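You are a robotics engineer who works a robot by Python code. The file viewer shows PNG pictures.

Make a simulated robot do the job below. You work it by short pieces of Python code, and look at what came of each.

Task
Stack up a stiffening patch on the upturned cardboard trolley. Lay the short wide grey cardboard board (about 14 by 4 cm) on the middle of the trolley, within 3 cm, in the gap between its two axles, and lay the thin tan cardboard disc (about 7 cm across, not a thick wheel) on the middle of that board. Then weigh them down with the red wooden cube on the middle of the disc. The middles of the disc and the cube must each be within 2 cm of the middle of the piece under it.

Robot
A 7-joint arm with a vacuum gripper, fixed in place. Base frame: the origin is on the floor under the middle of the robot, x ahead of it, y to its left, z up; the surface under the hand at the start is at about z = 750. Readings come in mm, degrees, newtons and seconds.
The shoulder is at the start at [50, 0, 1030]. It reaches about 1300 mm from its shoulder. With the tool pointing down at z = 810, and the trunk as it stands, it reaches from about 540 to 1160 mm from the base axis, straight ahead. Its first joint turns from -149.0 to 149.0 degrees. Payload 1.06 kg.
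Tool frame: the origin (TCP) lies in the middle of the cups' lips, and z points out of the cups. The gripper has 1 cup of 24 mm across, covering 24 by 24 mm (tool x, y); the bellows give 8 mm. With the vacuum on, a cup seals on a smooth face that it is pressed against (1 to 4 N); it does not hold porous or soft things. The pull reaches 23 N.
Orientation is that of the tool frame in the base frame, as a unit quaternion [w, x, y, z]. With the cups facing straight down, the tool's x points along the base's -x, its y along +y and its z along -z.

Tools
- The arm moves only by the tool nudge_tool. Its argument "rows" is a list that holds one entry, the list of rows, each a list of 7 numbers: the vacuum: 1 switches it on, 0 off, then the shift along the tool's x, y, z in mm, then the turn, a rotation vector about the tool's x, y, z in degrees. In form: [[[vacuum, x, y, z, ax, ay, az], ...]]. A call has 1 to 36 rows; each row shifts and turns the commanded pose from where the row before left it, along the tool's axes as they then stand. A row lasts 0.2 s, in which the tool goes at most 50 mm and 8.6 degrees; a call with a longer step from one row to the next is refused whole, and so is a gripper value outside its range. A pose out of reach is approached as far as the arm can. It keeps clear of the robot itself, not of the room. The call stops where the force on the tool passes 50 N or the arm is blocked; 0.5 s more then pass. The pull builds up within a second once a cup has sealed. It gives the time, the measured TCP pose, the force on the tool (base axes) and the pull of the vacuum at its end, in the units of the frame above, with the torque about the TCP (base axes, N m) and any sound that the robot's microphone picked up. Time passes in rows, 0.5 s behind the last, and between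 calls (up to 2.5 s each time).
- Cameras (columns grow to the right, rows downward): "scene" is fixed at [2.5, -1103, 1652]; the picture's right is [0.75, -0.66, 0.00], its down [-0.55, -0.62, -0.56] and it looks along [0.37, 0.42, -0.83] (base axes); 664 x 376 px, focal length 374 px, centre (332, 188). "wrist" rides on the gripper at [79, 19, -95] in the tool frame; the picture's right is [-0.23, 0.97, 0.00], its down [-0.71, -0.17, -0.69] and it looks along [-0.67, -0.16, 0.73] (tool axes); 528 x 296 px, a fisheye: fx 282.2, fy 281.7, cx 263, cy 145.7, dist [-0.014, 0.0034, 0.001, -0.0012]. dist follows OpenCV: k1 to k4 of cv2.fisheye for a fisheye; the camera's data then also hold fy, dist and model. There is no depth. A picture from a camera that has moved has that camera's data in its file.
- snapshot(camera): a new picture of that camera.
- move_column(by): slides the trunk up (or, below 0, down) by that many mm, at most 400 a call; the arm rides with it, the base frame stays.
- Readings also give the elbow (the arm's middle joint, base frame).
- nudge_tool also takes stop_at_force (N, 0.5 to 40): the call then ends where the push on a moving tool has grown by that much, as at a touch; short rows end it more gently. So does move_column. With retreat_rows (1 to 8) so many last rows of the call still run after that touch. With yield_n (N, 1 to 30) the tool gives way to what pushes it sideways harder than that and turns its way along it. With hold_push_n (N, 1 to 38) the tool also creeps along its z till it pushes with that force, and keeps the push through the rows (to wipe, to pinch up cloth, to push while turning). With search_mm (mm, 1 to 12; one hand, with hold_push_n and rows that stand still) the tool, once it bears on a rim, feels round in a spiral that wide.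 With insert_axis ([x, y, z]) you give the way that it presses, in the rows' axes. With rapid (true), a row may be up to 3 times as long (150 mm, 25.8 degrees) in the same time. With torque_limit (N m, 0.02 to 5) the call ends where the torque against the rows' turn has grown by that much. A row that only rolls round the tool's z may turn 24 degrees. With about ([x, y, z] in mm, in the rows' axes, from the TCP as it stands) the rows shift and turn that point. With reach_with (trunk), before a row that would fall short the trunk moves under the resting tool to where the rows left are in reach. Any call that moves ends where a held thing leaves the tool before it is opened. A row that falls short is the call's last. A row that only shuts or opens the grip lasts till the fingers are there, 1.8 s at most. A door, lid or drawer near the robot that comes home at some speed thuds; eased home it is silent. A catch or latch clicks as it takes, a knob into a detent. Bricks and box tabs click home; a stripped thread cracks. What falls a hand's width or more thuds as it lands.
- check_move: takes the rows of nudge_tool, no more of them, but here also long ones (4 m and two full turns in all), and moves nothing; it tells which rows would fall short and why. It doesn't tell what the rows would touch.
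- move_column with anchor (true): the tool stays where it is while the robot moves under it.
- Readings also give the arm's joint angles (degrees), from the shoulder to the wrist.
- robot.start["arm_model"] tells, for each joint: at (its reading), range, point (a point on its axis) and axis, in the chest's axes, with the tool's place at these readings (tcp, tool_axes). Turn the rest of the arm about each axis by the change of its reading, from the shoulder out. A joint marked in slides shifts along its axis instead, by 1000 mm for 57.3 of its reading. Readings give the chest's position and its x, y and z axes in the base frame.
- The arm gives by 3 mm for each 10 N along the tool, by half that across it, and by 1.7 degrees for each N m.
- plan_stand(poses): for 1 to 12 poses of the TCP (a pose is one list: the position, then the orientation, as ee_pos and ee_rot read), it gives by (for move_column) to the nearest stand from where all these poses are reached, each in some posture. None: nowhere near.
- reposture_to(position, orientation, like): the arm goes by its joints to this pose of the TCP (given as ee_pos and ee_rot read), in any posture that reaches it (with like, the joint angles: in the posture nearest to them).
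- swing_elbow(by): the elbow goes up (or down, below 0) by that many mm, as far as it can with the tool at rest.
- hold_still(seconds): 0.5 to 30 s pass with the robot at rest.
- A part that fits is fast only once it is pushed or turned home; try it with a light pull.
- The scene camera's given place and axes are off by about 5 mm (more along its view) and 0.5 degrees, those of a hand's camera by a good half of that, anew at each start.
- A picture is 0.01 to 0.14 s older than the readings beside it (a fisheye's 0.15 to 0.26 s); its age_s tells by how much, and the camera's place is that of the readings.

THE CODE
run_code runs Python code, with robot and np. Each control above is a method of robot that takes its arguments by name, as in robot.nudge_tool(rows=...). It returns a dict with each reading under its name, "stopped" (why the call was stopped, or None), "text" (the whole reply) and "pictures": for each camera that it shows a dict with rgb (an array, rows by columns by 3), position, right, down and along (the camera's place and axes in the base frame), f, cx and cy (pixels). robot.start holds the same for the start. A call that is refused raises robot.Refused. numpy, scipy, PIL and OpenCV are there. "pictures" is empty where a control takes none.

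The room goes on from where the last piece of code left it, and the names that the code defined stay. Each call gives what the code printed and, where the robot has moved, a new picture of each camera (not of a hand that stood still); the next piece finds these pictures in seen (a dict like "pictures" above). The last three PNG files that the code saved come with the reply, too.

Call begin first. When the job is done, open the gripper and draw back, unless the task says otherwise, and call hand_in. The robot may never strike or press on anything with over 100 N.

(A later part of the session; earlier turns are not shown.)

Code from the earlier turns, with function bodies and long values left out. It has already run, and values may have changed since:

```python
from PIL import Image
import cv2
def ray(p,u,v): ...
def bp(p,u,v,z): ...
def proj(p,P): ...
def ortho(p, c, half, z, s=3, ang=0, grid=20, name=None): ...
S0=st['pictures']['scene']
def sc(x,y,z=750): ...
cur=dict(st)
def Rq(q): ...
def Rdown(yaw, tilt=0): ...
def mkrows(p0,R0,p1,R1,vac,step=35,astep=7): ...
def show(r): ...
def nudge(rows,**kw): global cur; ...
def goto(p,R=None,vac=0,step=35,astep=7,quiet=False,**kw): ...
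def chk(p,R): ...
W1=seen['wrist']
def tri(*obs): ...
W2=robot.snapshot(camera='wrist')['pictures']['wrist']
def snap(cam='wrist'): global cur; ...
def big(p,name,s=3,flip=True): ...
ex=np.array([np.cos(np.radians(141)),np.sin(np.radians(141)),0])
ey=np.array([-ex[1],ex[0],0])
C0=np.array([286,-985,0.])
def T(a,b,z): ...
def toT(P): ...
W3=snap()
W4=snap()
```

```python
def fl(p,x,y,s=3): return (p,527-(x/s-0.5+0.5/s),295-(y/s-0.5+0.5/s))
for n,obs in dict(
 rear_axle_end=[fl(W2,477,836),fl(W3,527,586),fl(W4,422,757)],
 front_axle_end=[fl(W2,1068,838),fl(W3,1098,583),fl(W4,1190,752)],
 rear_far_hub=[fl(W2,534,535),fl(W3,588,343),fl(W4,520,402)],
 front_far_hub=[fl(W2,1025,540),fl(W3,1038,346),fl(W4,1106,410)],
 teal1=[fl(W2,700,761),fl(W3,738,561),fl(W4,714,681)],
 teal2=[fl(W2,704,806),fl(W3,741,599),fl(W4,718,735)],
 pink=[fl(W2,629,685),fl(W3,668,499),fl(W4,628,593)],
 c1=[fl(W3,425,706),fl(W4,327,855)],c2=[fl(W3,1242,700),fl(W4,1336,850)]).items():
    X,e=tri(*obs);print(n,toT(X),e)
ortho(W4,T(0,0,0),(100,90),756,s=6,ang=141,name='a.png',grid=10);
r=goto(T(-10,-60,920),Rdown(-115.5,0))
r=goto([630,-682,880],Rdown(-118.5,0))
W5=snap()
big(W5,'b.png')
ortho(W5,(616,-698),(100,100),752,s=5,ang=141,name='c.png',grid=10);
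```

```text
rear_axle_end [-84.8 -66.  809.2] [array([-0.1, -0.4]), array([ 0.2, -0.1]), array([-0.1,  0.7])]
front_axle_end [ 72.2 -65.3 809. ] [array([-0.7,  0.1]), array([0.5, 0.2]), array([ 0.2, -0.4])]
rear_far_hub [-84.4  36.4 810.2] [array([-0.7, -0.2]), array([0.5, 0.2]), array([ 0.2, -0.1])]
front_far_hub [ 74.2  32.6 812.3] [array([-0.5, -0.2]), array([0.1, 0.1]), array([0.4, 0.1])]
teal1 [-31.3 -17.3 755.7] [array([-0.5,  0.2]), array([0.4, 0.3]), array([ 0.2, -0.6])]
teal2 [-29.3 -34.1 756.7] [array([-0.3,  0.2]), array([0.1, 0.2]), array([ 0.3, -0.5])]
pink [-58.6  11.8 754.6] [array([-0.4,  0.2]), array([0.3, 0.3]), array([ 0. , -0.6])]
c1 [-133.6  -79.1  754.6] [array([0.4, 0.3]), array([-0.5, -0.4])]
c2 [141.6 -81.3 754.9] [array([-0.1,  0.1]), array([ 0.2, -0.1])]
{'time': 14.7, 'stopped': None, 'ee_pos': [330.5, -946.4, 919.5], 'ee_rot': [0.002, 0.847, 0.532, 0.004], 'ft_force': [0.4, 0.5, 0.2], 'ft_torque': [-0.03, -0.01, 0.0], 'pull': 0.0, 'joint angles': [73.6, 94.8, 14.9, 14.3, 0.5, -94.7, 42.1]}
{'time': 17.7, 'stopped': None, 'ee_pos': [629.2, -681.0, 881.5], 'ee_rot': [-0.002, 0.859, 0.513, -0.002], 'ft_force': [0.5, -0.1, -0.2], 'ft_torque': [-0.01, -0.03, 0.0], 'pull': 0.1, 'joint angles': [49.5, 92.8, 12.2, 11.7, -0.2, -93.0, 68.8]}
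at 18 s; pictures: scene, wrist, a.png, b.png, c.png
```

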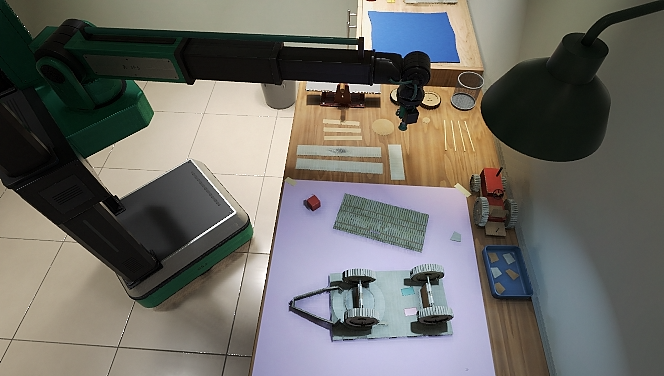

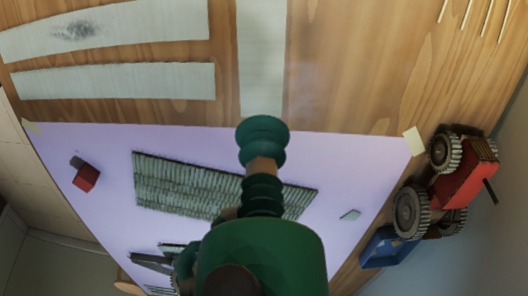

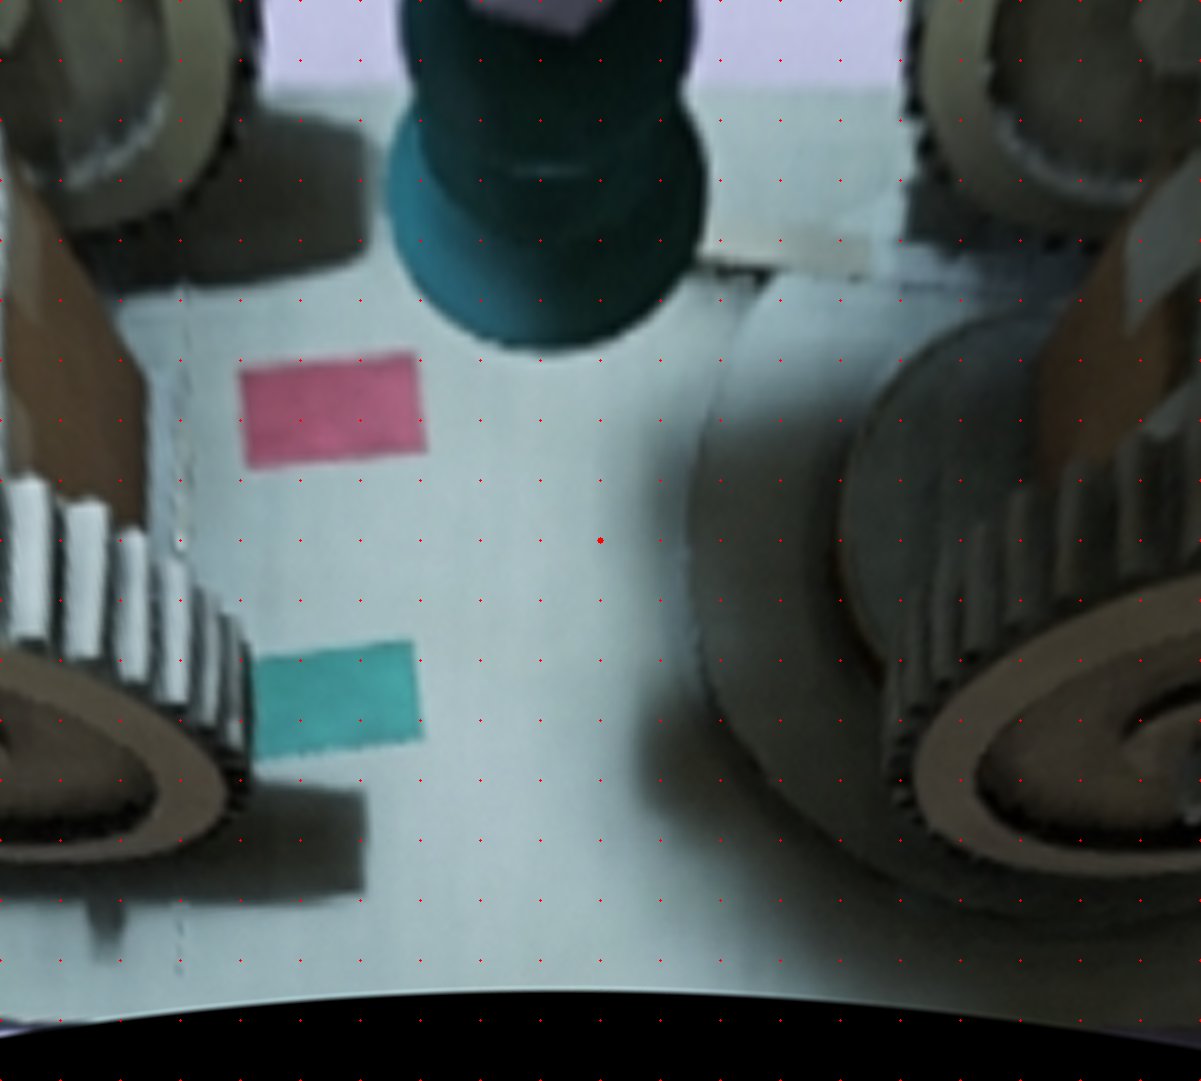

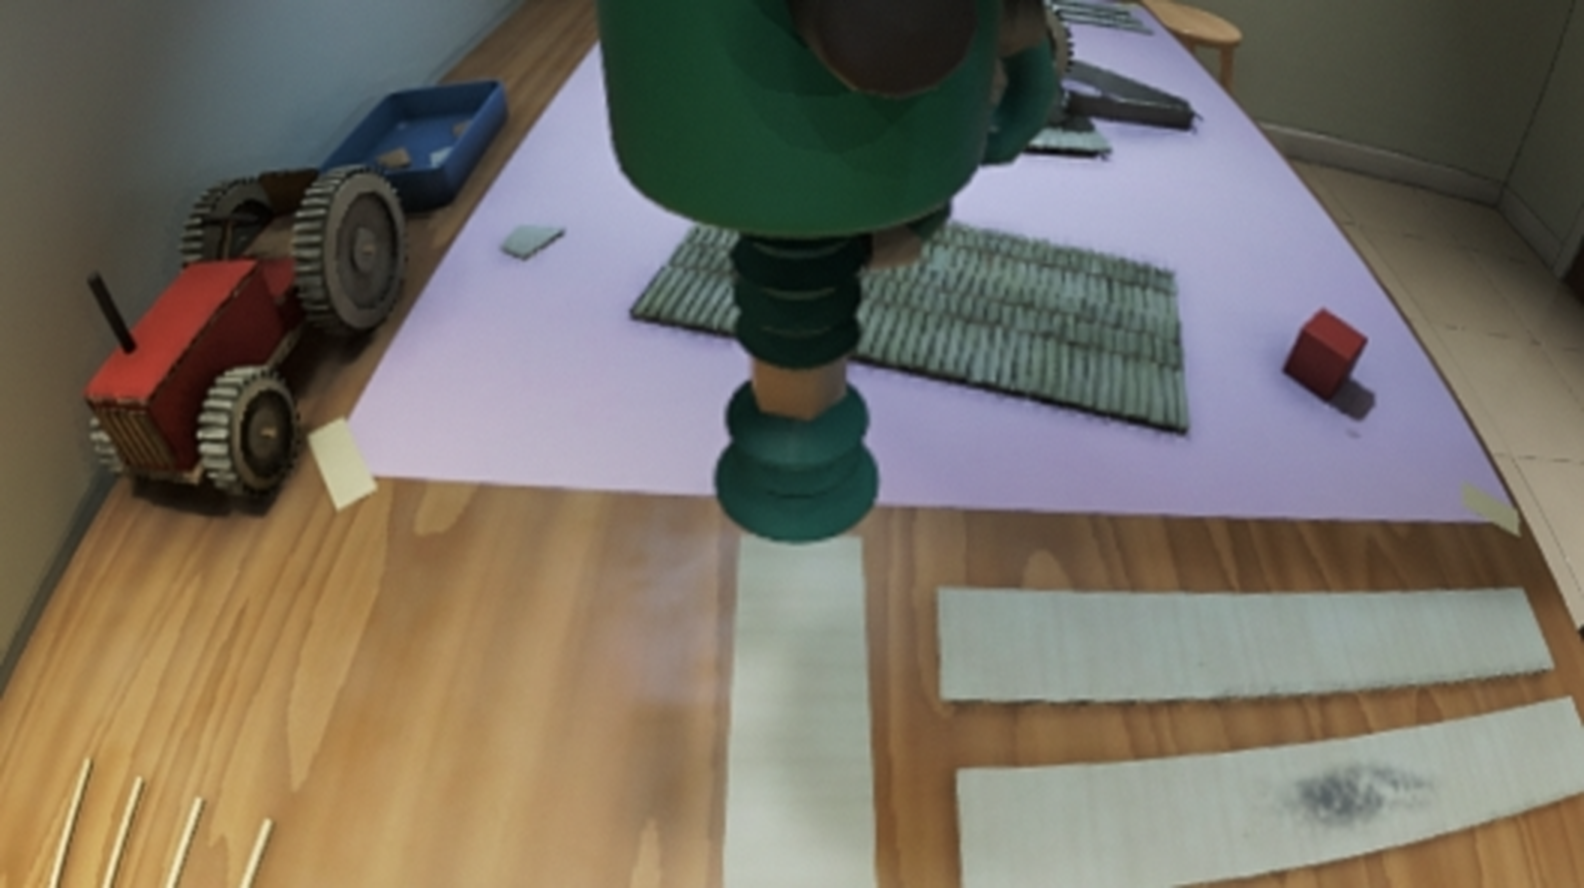

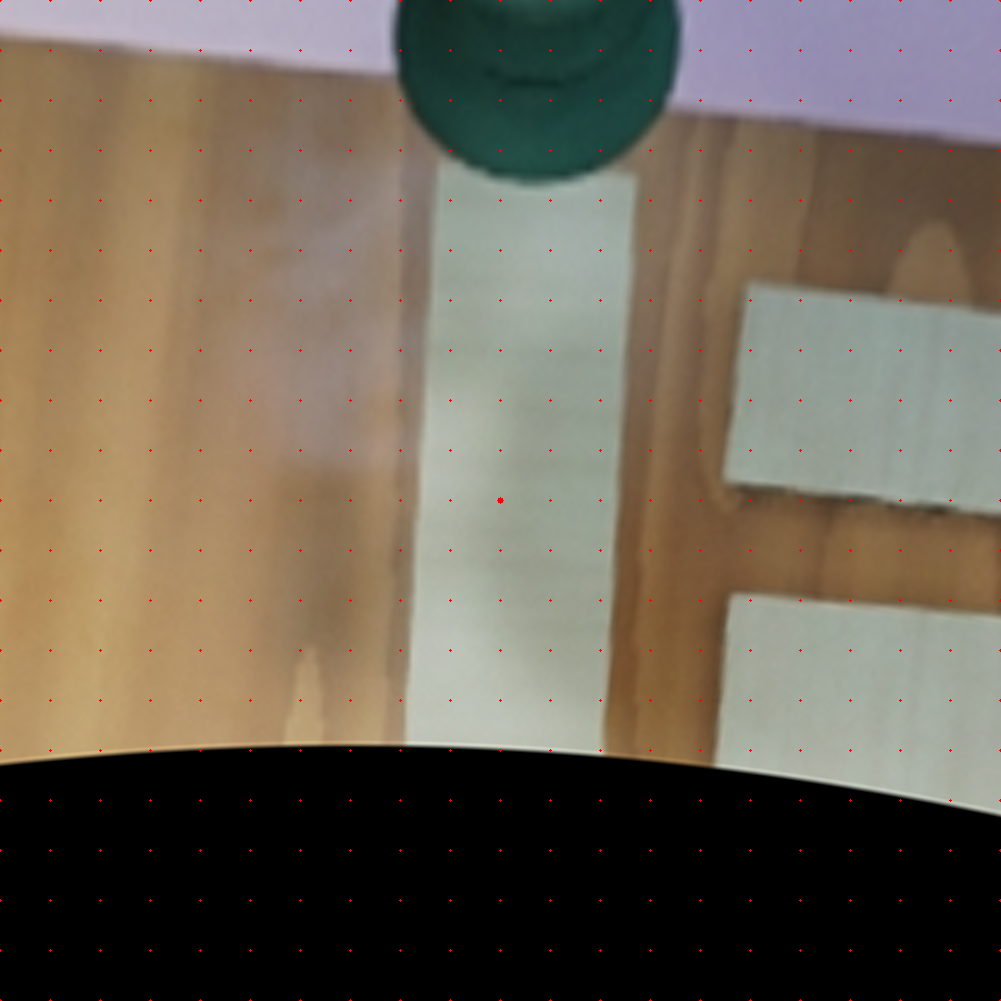

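```python
r=goto([690,-610,890],Rdown(-118.5,0))
W6=snap()
ortho(W6,(616,-698),(100,100),752,s=5,ang=141,name='a.png',grid=10);
r=goto([715,-535,900],Rdown(-118.5,0))
W7=snap()
ortho(W7,(688,-568),(80,80),752,s=6,ang=141,name='b.png',grid=10);
big(W7,'c.png')
```

```text
{'time': 19.2, 'stopped': None, 'ee_pos': [690.3, -610.1, 888.5], 'ee_rot': [0.001, 0.859, 0.513, 0.002], 'ft_force': [-0.2, -0.2, 0.2], 'ft_torque': [-0.02, 0.01, 0.03], 'pull': 0.0, 'joint angles': [43.6, 93.4, 11.8, 11.3, 0.3, -93.1, 74.7]}
{'time': 20.8, 'stopped': None, 'ee_pos': [715.2, -534.8, 900.3], 'ee_rot': [0.003, 0.861, 0.509, -0.001], 'ft_force': [-1.0, 0.2, -0.4], 'ft_torque': [0.0, 0.04, 0.01], 'pull': 0.0, 'joint angles': [38.7, 94.2, 11.0, 10.5, -0.2, -94.0, 80.1]}
at 21 s; pictures: scene, wrist, a.png, b.png, c.png
```

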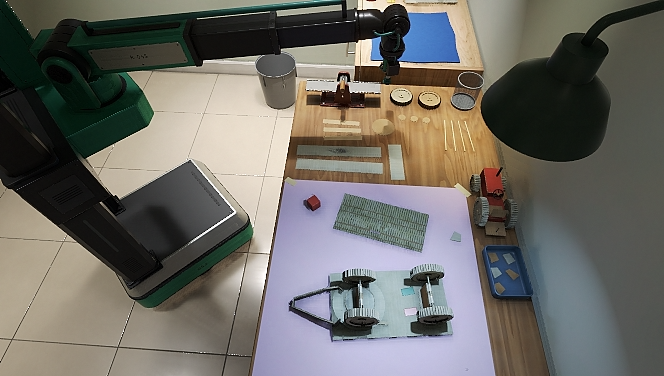

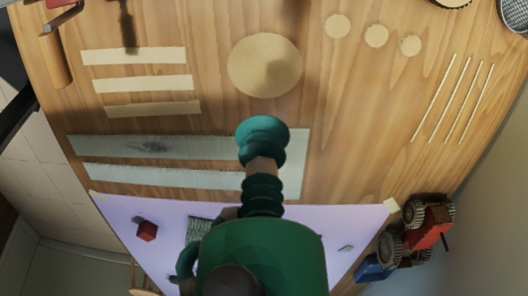

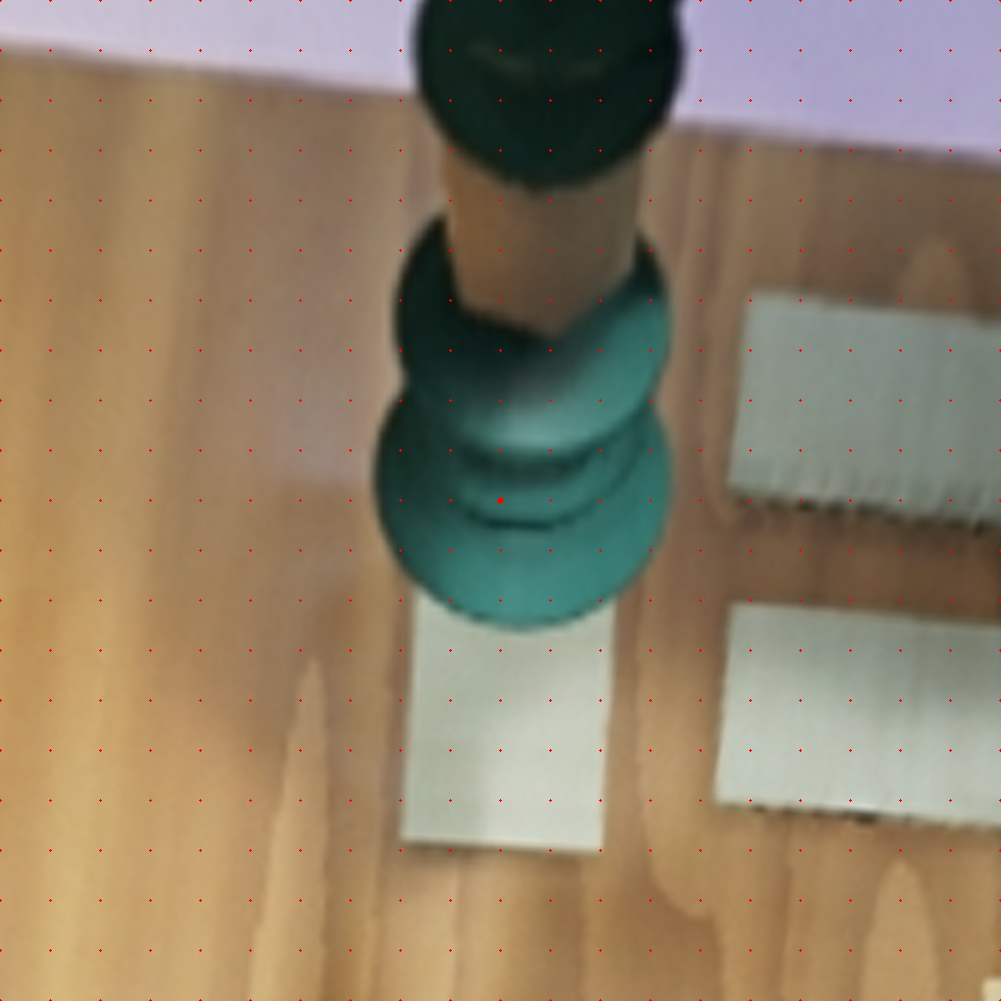

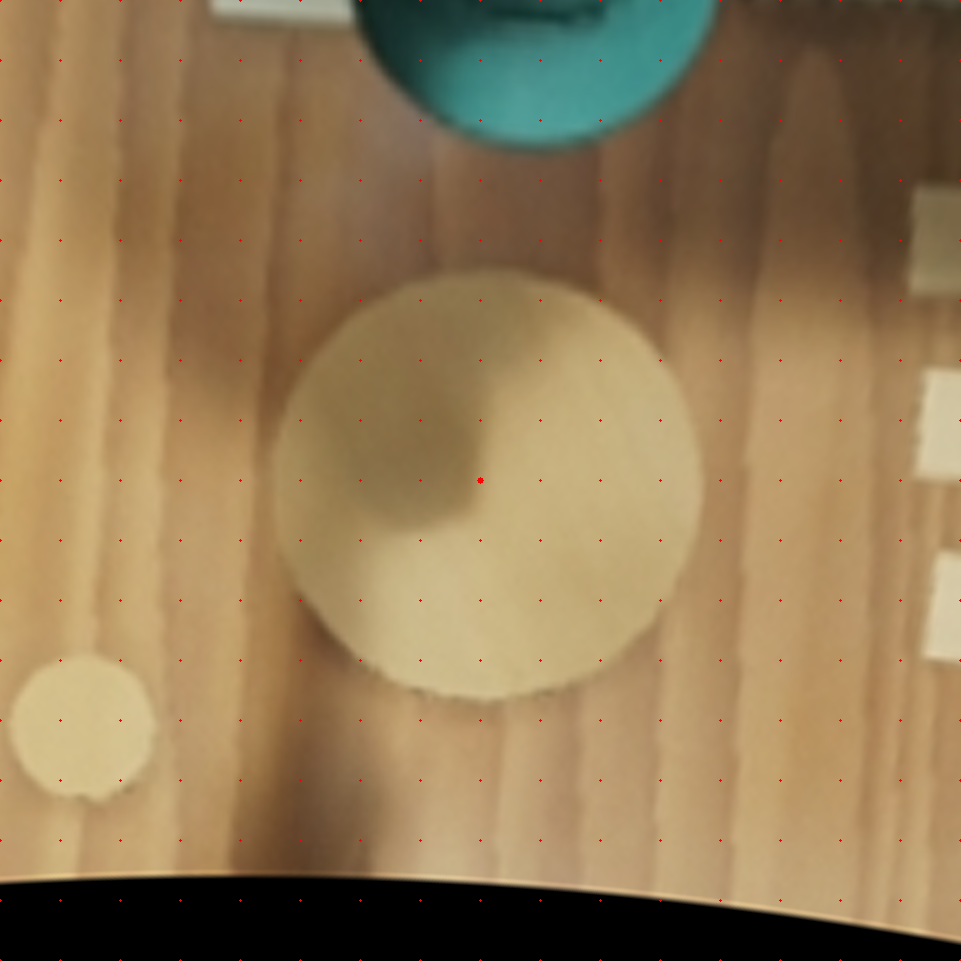

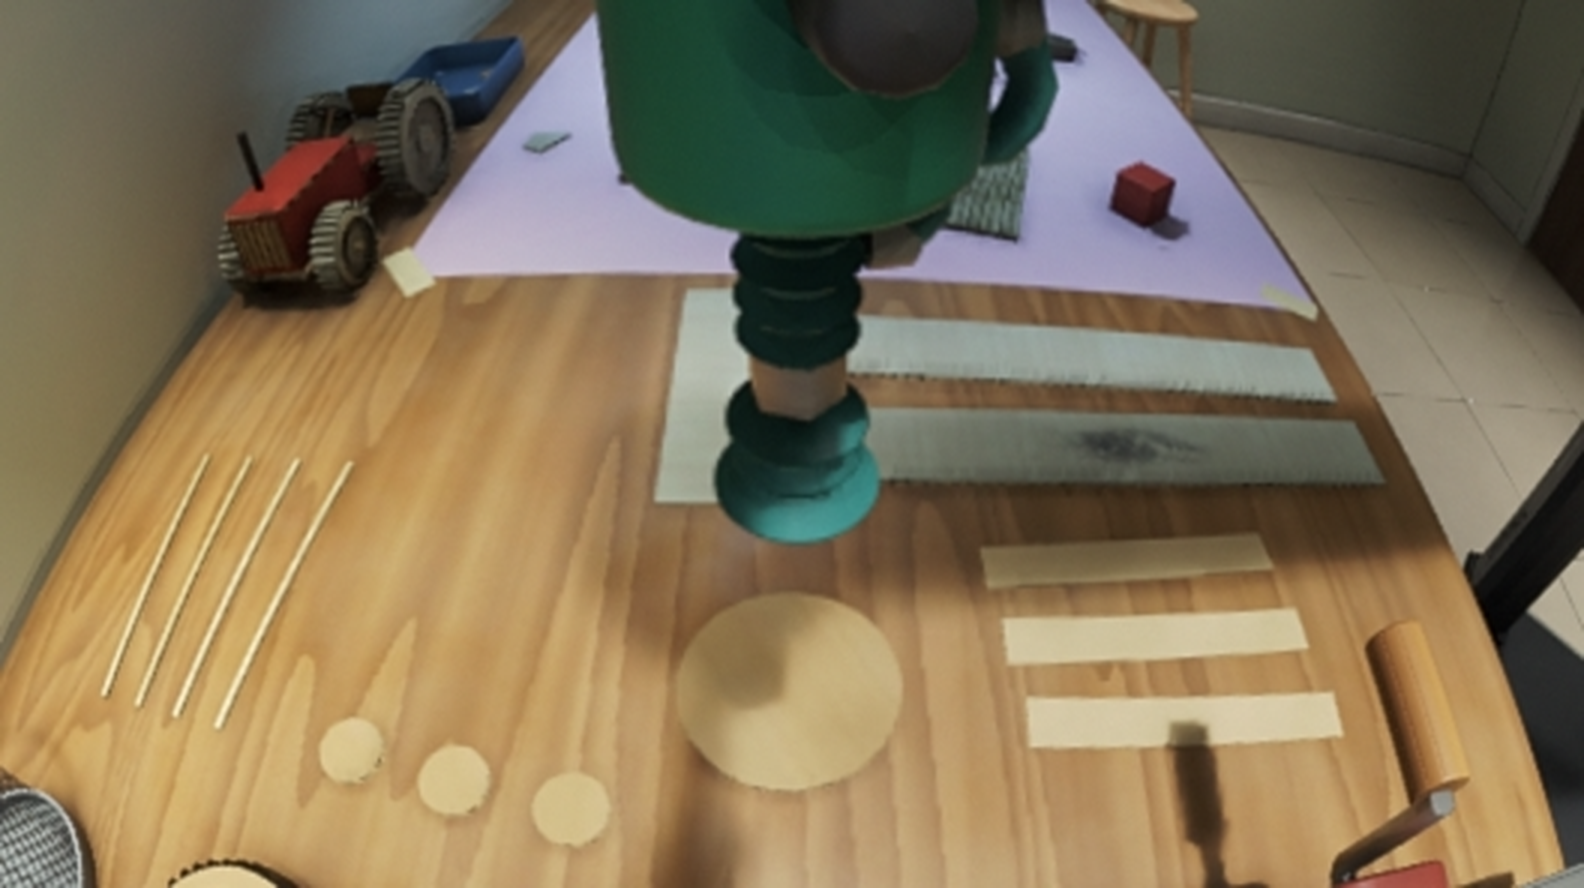

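```python
Bc=np.array([616,-698,0.])+3.8*ex-1.5*ey
Dc=np.array([688,-568,0.])+1.3*ex-0.8*ey
print(Bc,Dc)
Rb=Rdown(-118.5)
r=goto([Bc[0],Bc[1],880],Rb)
r=goto([Bc[0],Bc[1],790],Rb,step=25)
r=goto([Bc[0],Bc[1],772],Rb,step=6)
W8=snap();show(cur)
def drawcup(p,name,s=3,extra=[]):
    R=Rq(cur['ee_rot']);t=np.linspace(0,2*np.pi,25)
    P=np.array(cur['ee_pos'])+R.apply(np.stack([12*np.cos(t),12*np.sin(t),0*t],-1))
    a=cv2.resize(p['rgb'],None,fx=s,fy=s,interpolation=cv2.INTER_CUBIC)
    for Q,col in [(P,(255,0,0))]+[(e,(255,255,0)) for e in extra]:
        for u,v in proj(p,Q): cv2.circle(a,(int((u+.5)*s),int((v+.5)*s)),2,col,-1)
    Image.fromarray(a[::-1,::-1]).save(name)
drawcup(W8,'b.png')
ortho(W8,Bc,(80,100),752,s=5,ang=138,name='a.png',grid=10);
```

```text
[ 613.99082593 -694.44286357    0.        ] [ 687.49316656 -566.56016672    0.        ]
{'time': 22.9, 'stopped': None, 'ee_pos': [613.7, -694.5, 878.0], 'ee_rot': [-0.003, 0.858, 0.513, 0.001], 'ft_force': [0.3, -0.3, 1.0], 'ft_torque': [-0.03, 0.02, -0.01], 'pull': 0.1, 'joint angles': [51.0, 92.6, 12.1, 11.7, 0.1, -93.0, 67.3]}
{'time': 24.2, 'stopped': None, 'ee_pos': [612.0, -695.3, 791.5], 'ee_rot': [0.0, 0.86, 0.51, -0.003], 'ft_force': [-0.2, 0.9, -0.1], 'ft_torque': [-0.02, 0.01, -0.01], 'pull': 0.0, 'joint angles': [50.9, 87.0, 12.2, 11.7, -0.3, -87.1, 67.7]}
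{'time': 25.3, 'stopped': None, 'ee_pos': [616.7, -693.2, 770.9], 'ee_rot': [0.001, 0.86, 0.51, -0.002], 'ft_force': [0.1, -0.1, -0.8], 'ft_torque': [0.0, 0.0, 0.01], 'pull': 0.0, 'joint angles': [50.8, 85.8, 12.2, 11.7, -0.3, -85.8, 67.8]}
{'time': 25.8, 'stopped': None, 'ee_pos': [616.6, -693.3, 771.1], 'ee_rot': [0.001, 0.86, 0.51, -0.002], 'ft_force': [0.2, -0.1, -0.6], 'ft_torque': [-0.03, 0.0, 0.01], 'pull': 0.1, 'joint angles': [50.8, 85.8, 12.2, 11.7, -0.2, -85.9, 67.8]}
at 26 s; pictures: scene, wrist, b.png, a.png
```

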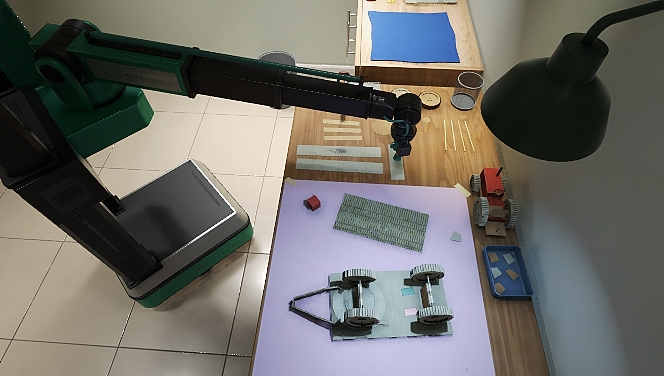

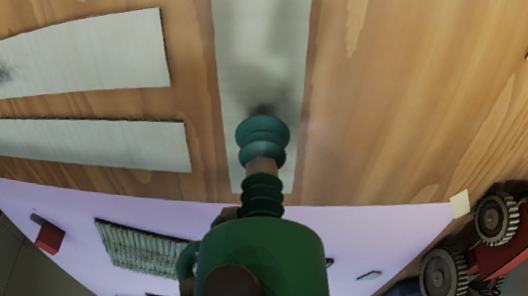

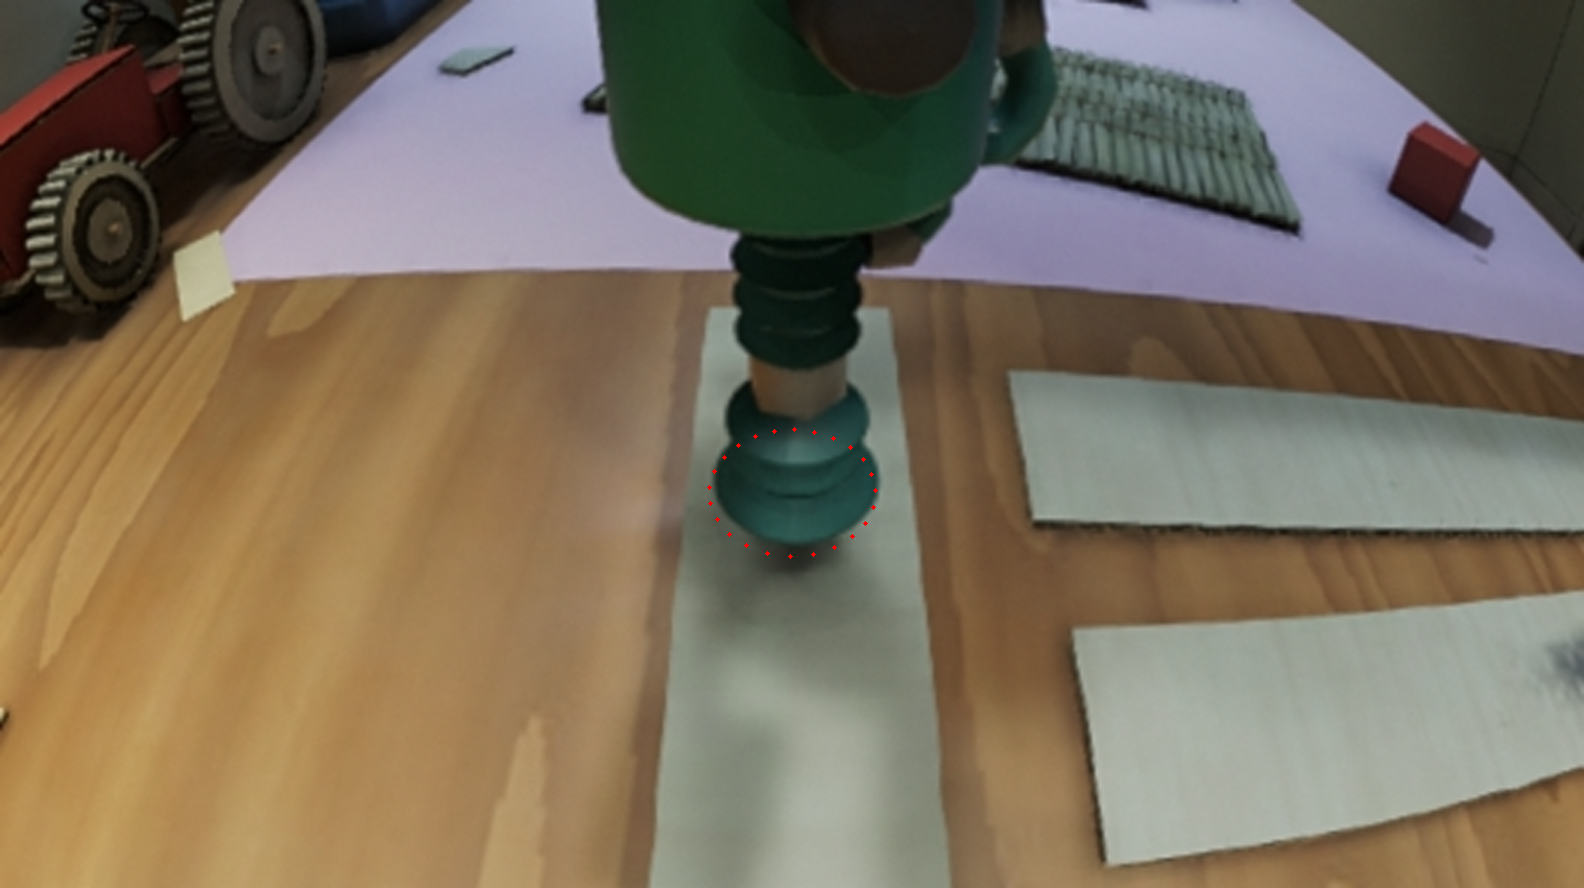

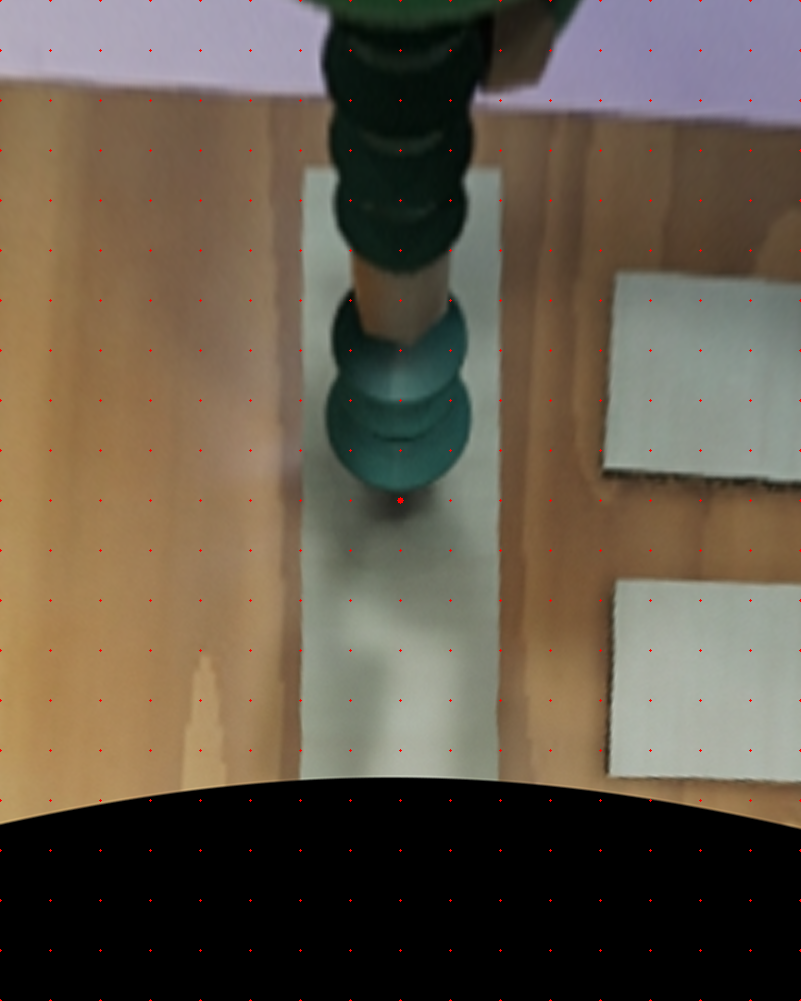

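```python
r=goto([Bc[0]+0.8,Bc[1]+0.5,762],Rb,step=4)
r=nudge([[0,0,0,1.0,0,0,0]]*20,stop_at_force=2.0);show(r);print(r['text'])
r=nudge([[1,0,0,0,0,0,0]]*6);show(r)
W9=robot.snapshot(camera='wrist')['pictures']['wrist'];drawcup(W9,'b.png')
```

```text
{'time': 26.7, 'stopped': None, 'ee_pos': [613.2, -693.6, 762.1], 'ee_rot': [-0.002, 0.86, 0.51, 0.002], 'ft_force': [-0.4, 0.1, 0.2], 'ft_torque': [0.0, -0.01, 0.02], 'pull': 0.0, 'joint angles': [51.0, 85.3, 12.2, 11.7, 0.3, -85.4, 67.6]}
{'time': 30.1, 'stopped': "stopped in row 14: the force on the tool changed by as much as was asked; the commanded pose now lies on the row's line, as far along as the tool got", 'ee_pos': [613.9, -694.5, 751.2], 'ee_rot': [-0.001, 0.86, 0.51, 0.003], 'ft_force': [1.0, -0.3, 1.6], 'ft_torque': [0.02, 0.0, -0.01], 'pull': 0.0, 'joint angles': [51.0, 84.5, 12.2, 11.8, 0.2, -84.6, 67.6]}
time: 30.1
ee_pos: [613.9, -694.5, 751.2]
ee_rot: [-0.001, 0.86, 0.51, 0.003]
ft_force: [1.0, -0.3, 1.6]
ft_torque: [0.02, 0.0, -0.01]
pull: 0.0
joint angles: [51.0, 84.5, 12.2, 11.8, 0.2, -84.6, 67.6]
elbow: [548.8, -619.0, 954.0]
joints allow a turn about the tool's z of: [100.0, -240.0]
trunk travel left (down, up): [-525.0, 185.0]
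chest position: [0.1, 0.1, 1030.8]
chest axes: [[1.0, 0.0, 0.0001], [0.0, 1.0, 0.0], [-0.0001, 0.0, 1.0]]
stopped in row 14: the force on the tool changed by as much as was asked; the commanded pose now lies on the row's line, as far along as the tool got
{'time': 31.9, 'stopped': None, 'ee_pos': [613.9, -694.5, 751.5], 'ee_rot': [-0.001, 0.86, 0.51, 0.003], 'ft_force': [-0.6, 0.1, 1.6], 'ft_torque': [0.03, -0.01, 0.02], 'pull': 8.7, 'joint angles': [51.0, 84.5, 12.2, 11.8, 0.2, -84.6, 67.6]}
at 32 s; pictures: scene, wrist, b.png
```

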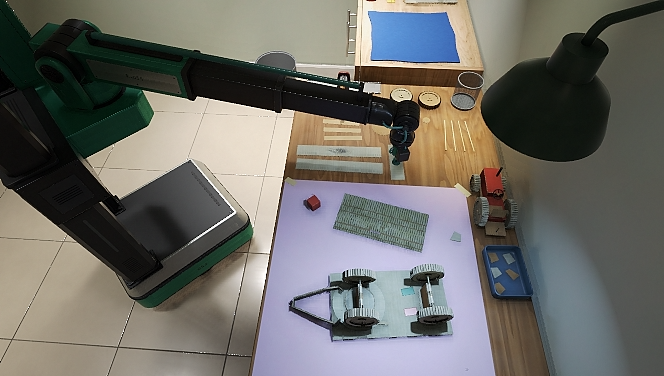

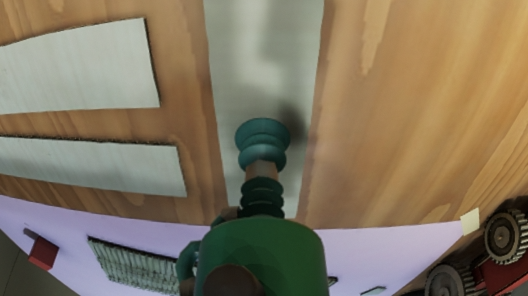

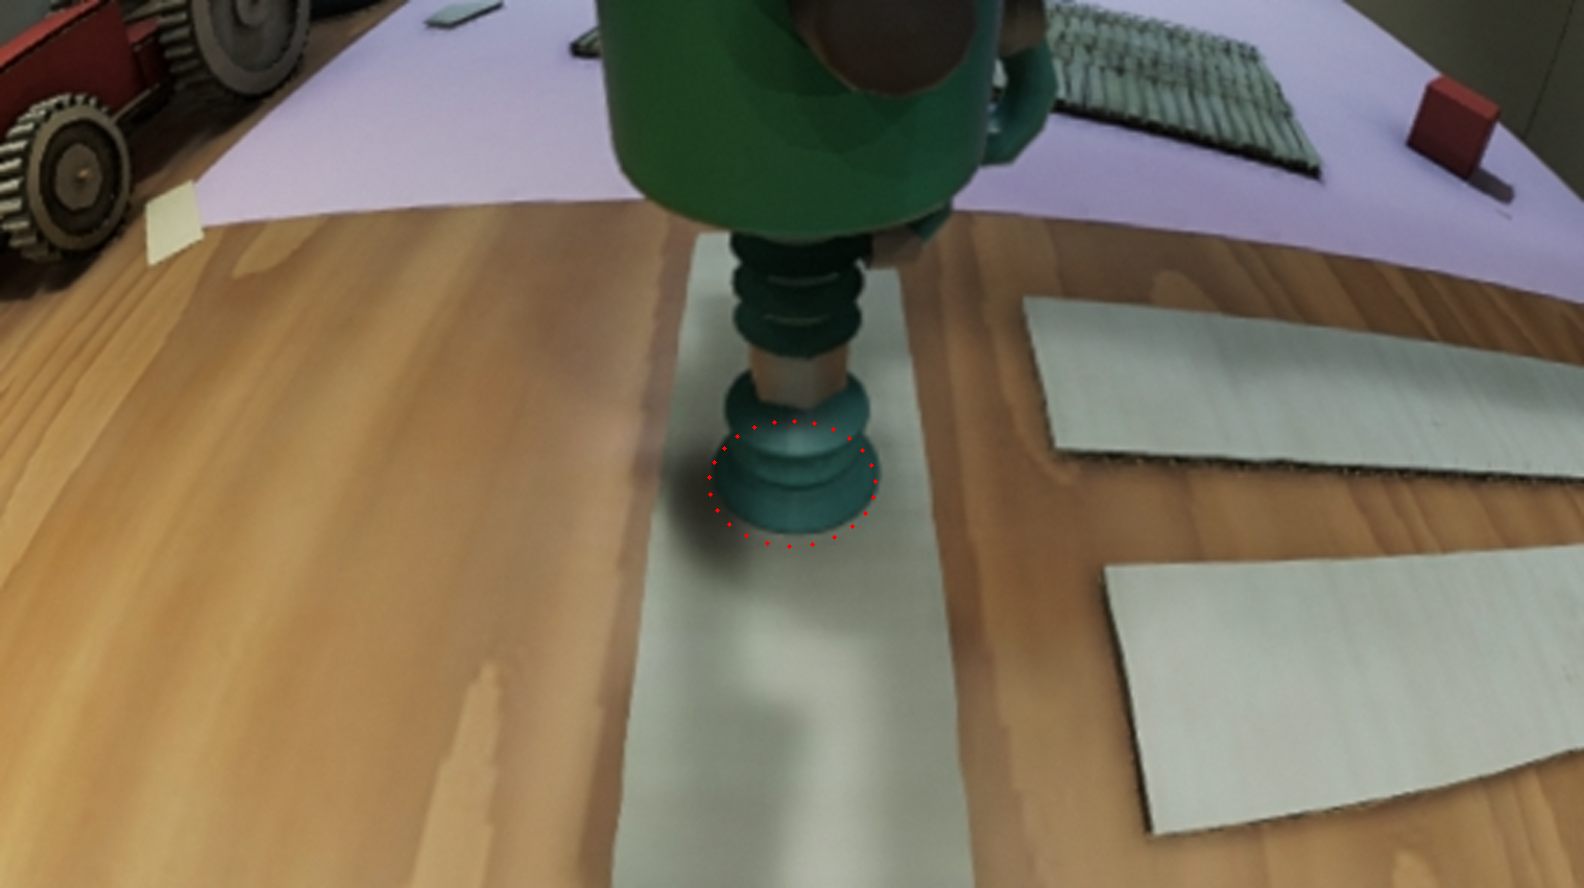

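```python
r=nudge([[1,0,0,-2,0,0,0]]*4+[[1,0,0,-6,0,0,0]]*6);show(r)
W10=robot.snapshot(camera='wrist')['pictures']['wrist']
ortho(W10,cur['ee_pos'],(80,100),cur['ee_pos'][2],s=5,ang=138,name='a.png',grid=10);
```

```text
{'time': 34.3, 'stopped': None, 'ee_pos': [613.7, -694.4, 794.3], 'ee_rot': [-0.001, 0.86, 0.51, 0.003], 'ft_force': [0.7, -0.6, -0.1], 'ft_torque': [0.0, 0.02, 0.03], 'pull': 8.2, 'joint angles': [51.0, 87.2, 12.1, 11.7, 0.2, -87.4, 67.6]}
at 34 s; pictures: scene, wrist, a.png
```

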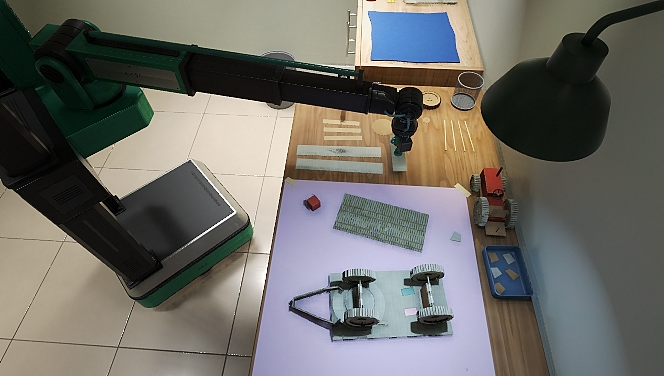

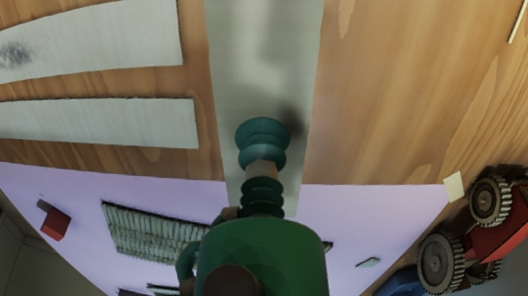

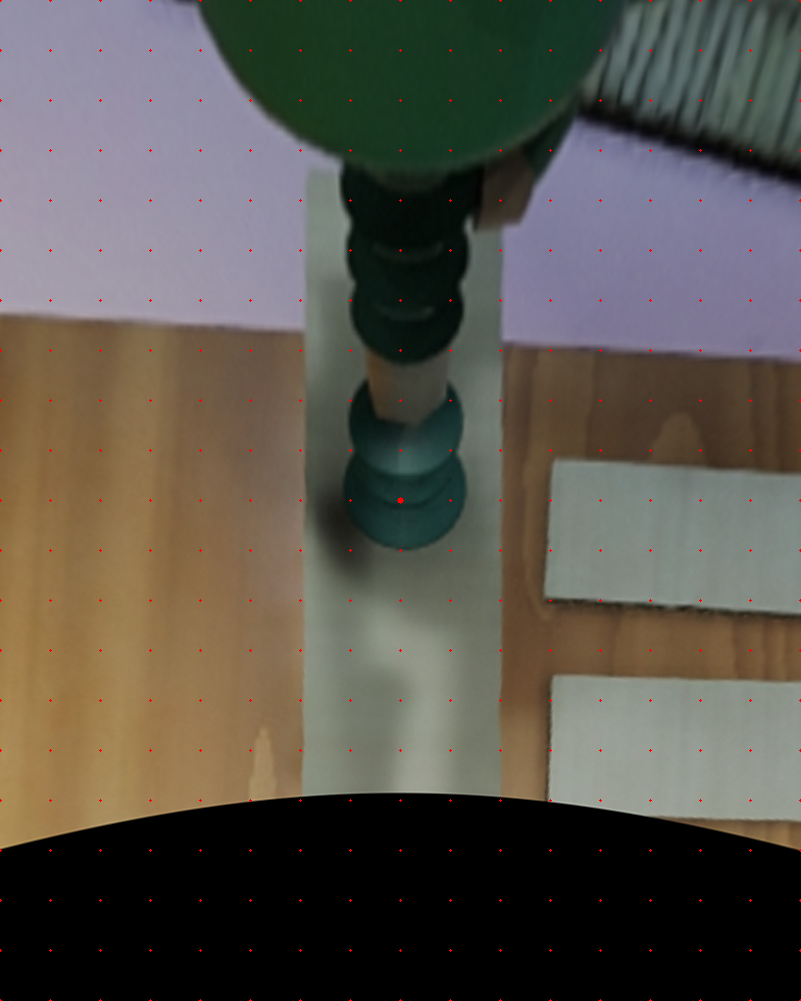

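```python
Rt=Rdown(-115.5)
r=goto([Bc[0],Bc[1],890],Rb,vac=1,step=16)
r=goto(T(-10.5,-4,890),Rt,vac=1,step=18)
print(toT(cur['ee_pos']))
W11=snap();big(W11,'b.png')
```

```text
{'time': 35.9, 'stopped': None, 'ee_pos': [613.2, -693.8, 889.4], 'ee_rot': [0.0, 0.858, 0.514, -0.001], 'ft_force': [0.5, 0.1, -0.8], 'ft_torque': [0.0, 0.01, 0.02], 'pull': 8.6, 'joint angles': [50.9, 93.4, 12.1, 11.7, -0.3, -93.4, 67.2]}
{'time': 41.4, 'stopped': None, 'ee_pos': [298.7, -989.5, 892.0], 'ee_rot': [0.001, 0.845, 0.534, -0.003], 'ft_force': [-0.4, -0.2, 0.6], 'ft_torque': [0.01, 0.02, 0.02], 'pull': 7.3, 'joint angles': [75.9, 93.1, 15.7, 15.3, -0.3, -92.8, 39.6]}
[-12.7  -4.5 892. ]
at 42 s; pictures: scene, wrist, b.png
```

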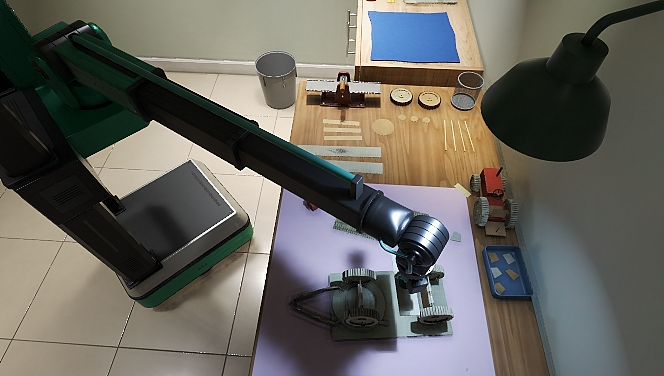

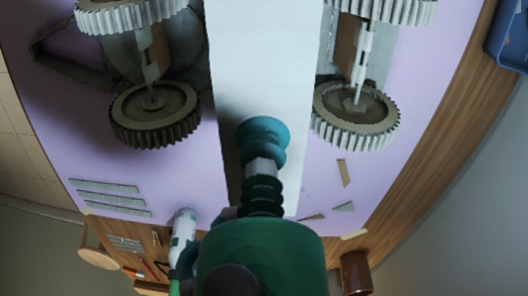

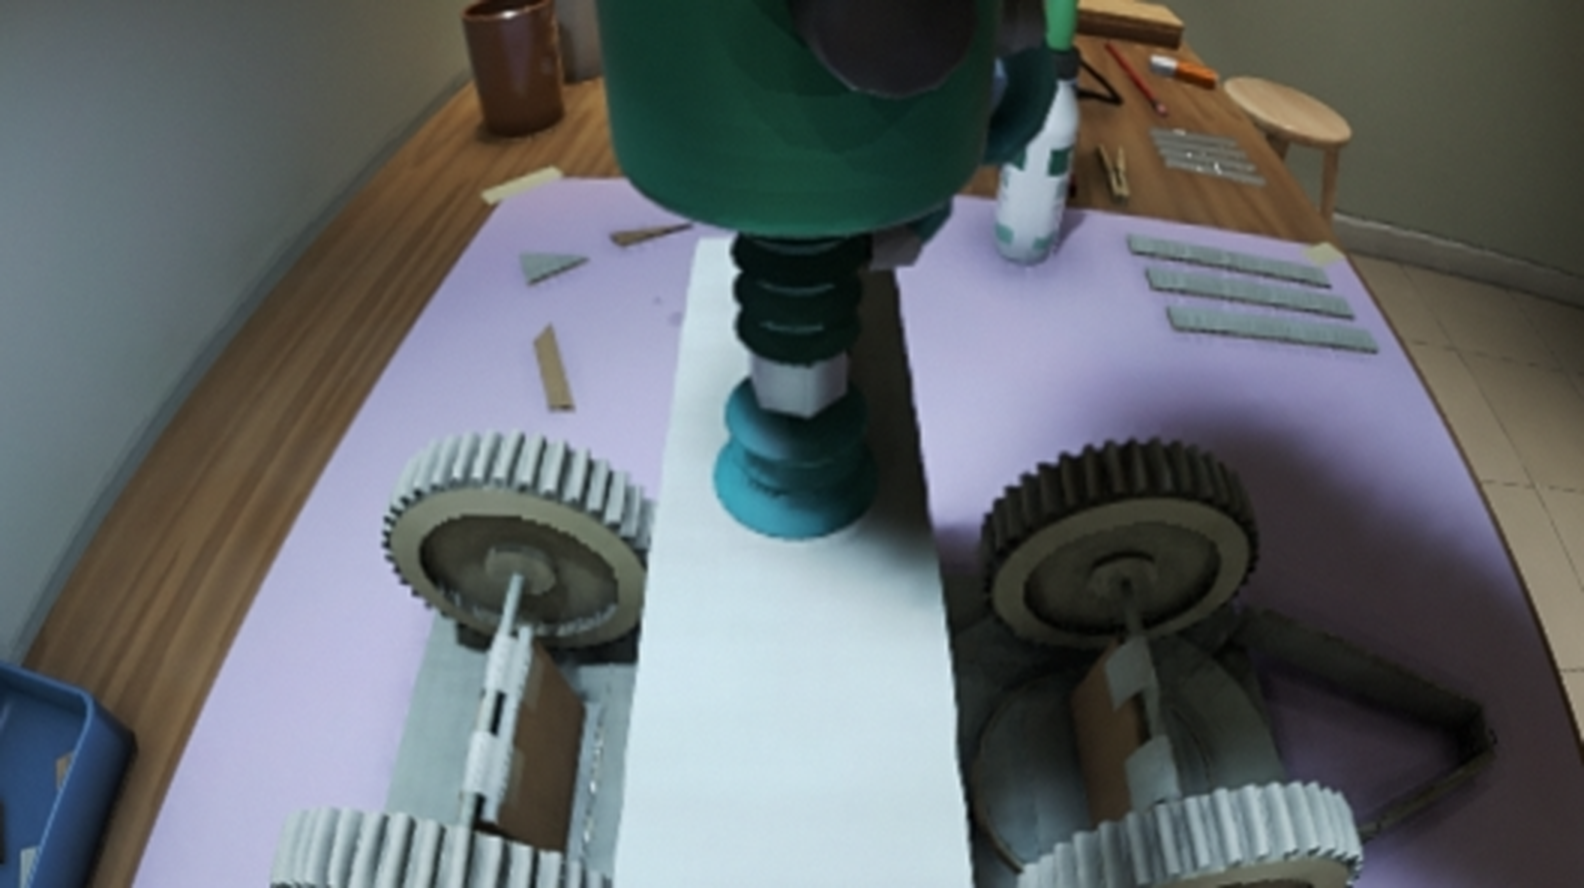

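```python
r=goto(T(-10,-4,820),Rt,vac=1,step=5,stop_at_force=2.5)
print(toT(cur['ee_pos']))
if not r['stopped']:
    r=goto(T(-10.5,-4,772),Rt,vac=1,step=4,stop_at_force=2.5)
W12=snap();big(W12,'b.png');print(toT(cur['ee_pos']));show(cur)
ortho(W12,T(0,0,0),(100,90),756,s=5,ang=141,name='a.png',grid=10);
```

```text
{'time': 45.2, 'stopped': None, 'ee_pos': [296.1, -987.9, 819.0], 'ee_rot': [0.0, 0.846, 0.534, 0.0], 'ft_force': [1.5, -0.1, 0.2], 'ft_torque': [0.01, 0.01, 0.01], 'pull': 8.0, 'joint angles': [76.1, 89.0, 15.6, 15.2, 0.1, -89.0, 39.4]}
[ -9.7  -4.1 819. ]
{'time': 48.0, 'stopped': None, 'ee_pos': [295.7, -988.4, 771.8], 'ee_rot': [0.0, 0.846, 0.534, 0.0], 'ft_force': [0.4, -0.4, 0.3], 'ft_torque': [-0.01, -0.02, -0.02], 'pull': 8.3, 'joint angles': [76.1, 86.3, 15.7, 15.3, 0.1, -86.4, 39.4]}
[ -9.6  -3.5 771.9]
{'time': 48.5, 'stopped': None, 'ee_pos': [295.7, -988.3, 771.9], 'ee_rot': [0.0, 0.846, 0.534, 0.0], 'ft_force': [0.3, -0.1, 0.0], 'ft_torque': [-0.01, 0.05, -0.01], 'pull': 8.0, 'joint angles': [76.1, 86.3, 15.7, 15.3, 0.1, -86.4, 39.4]}
at 49 s; pictures: scene, wrist, b.png, a.png
```

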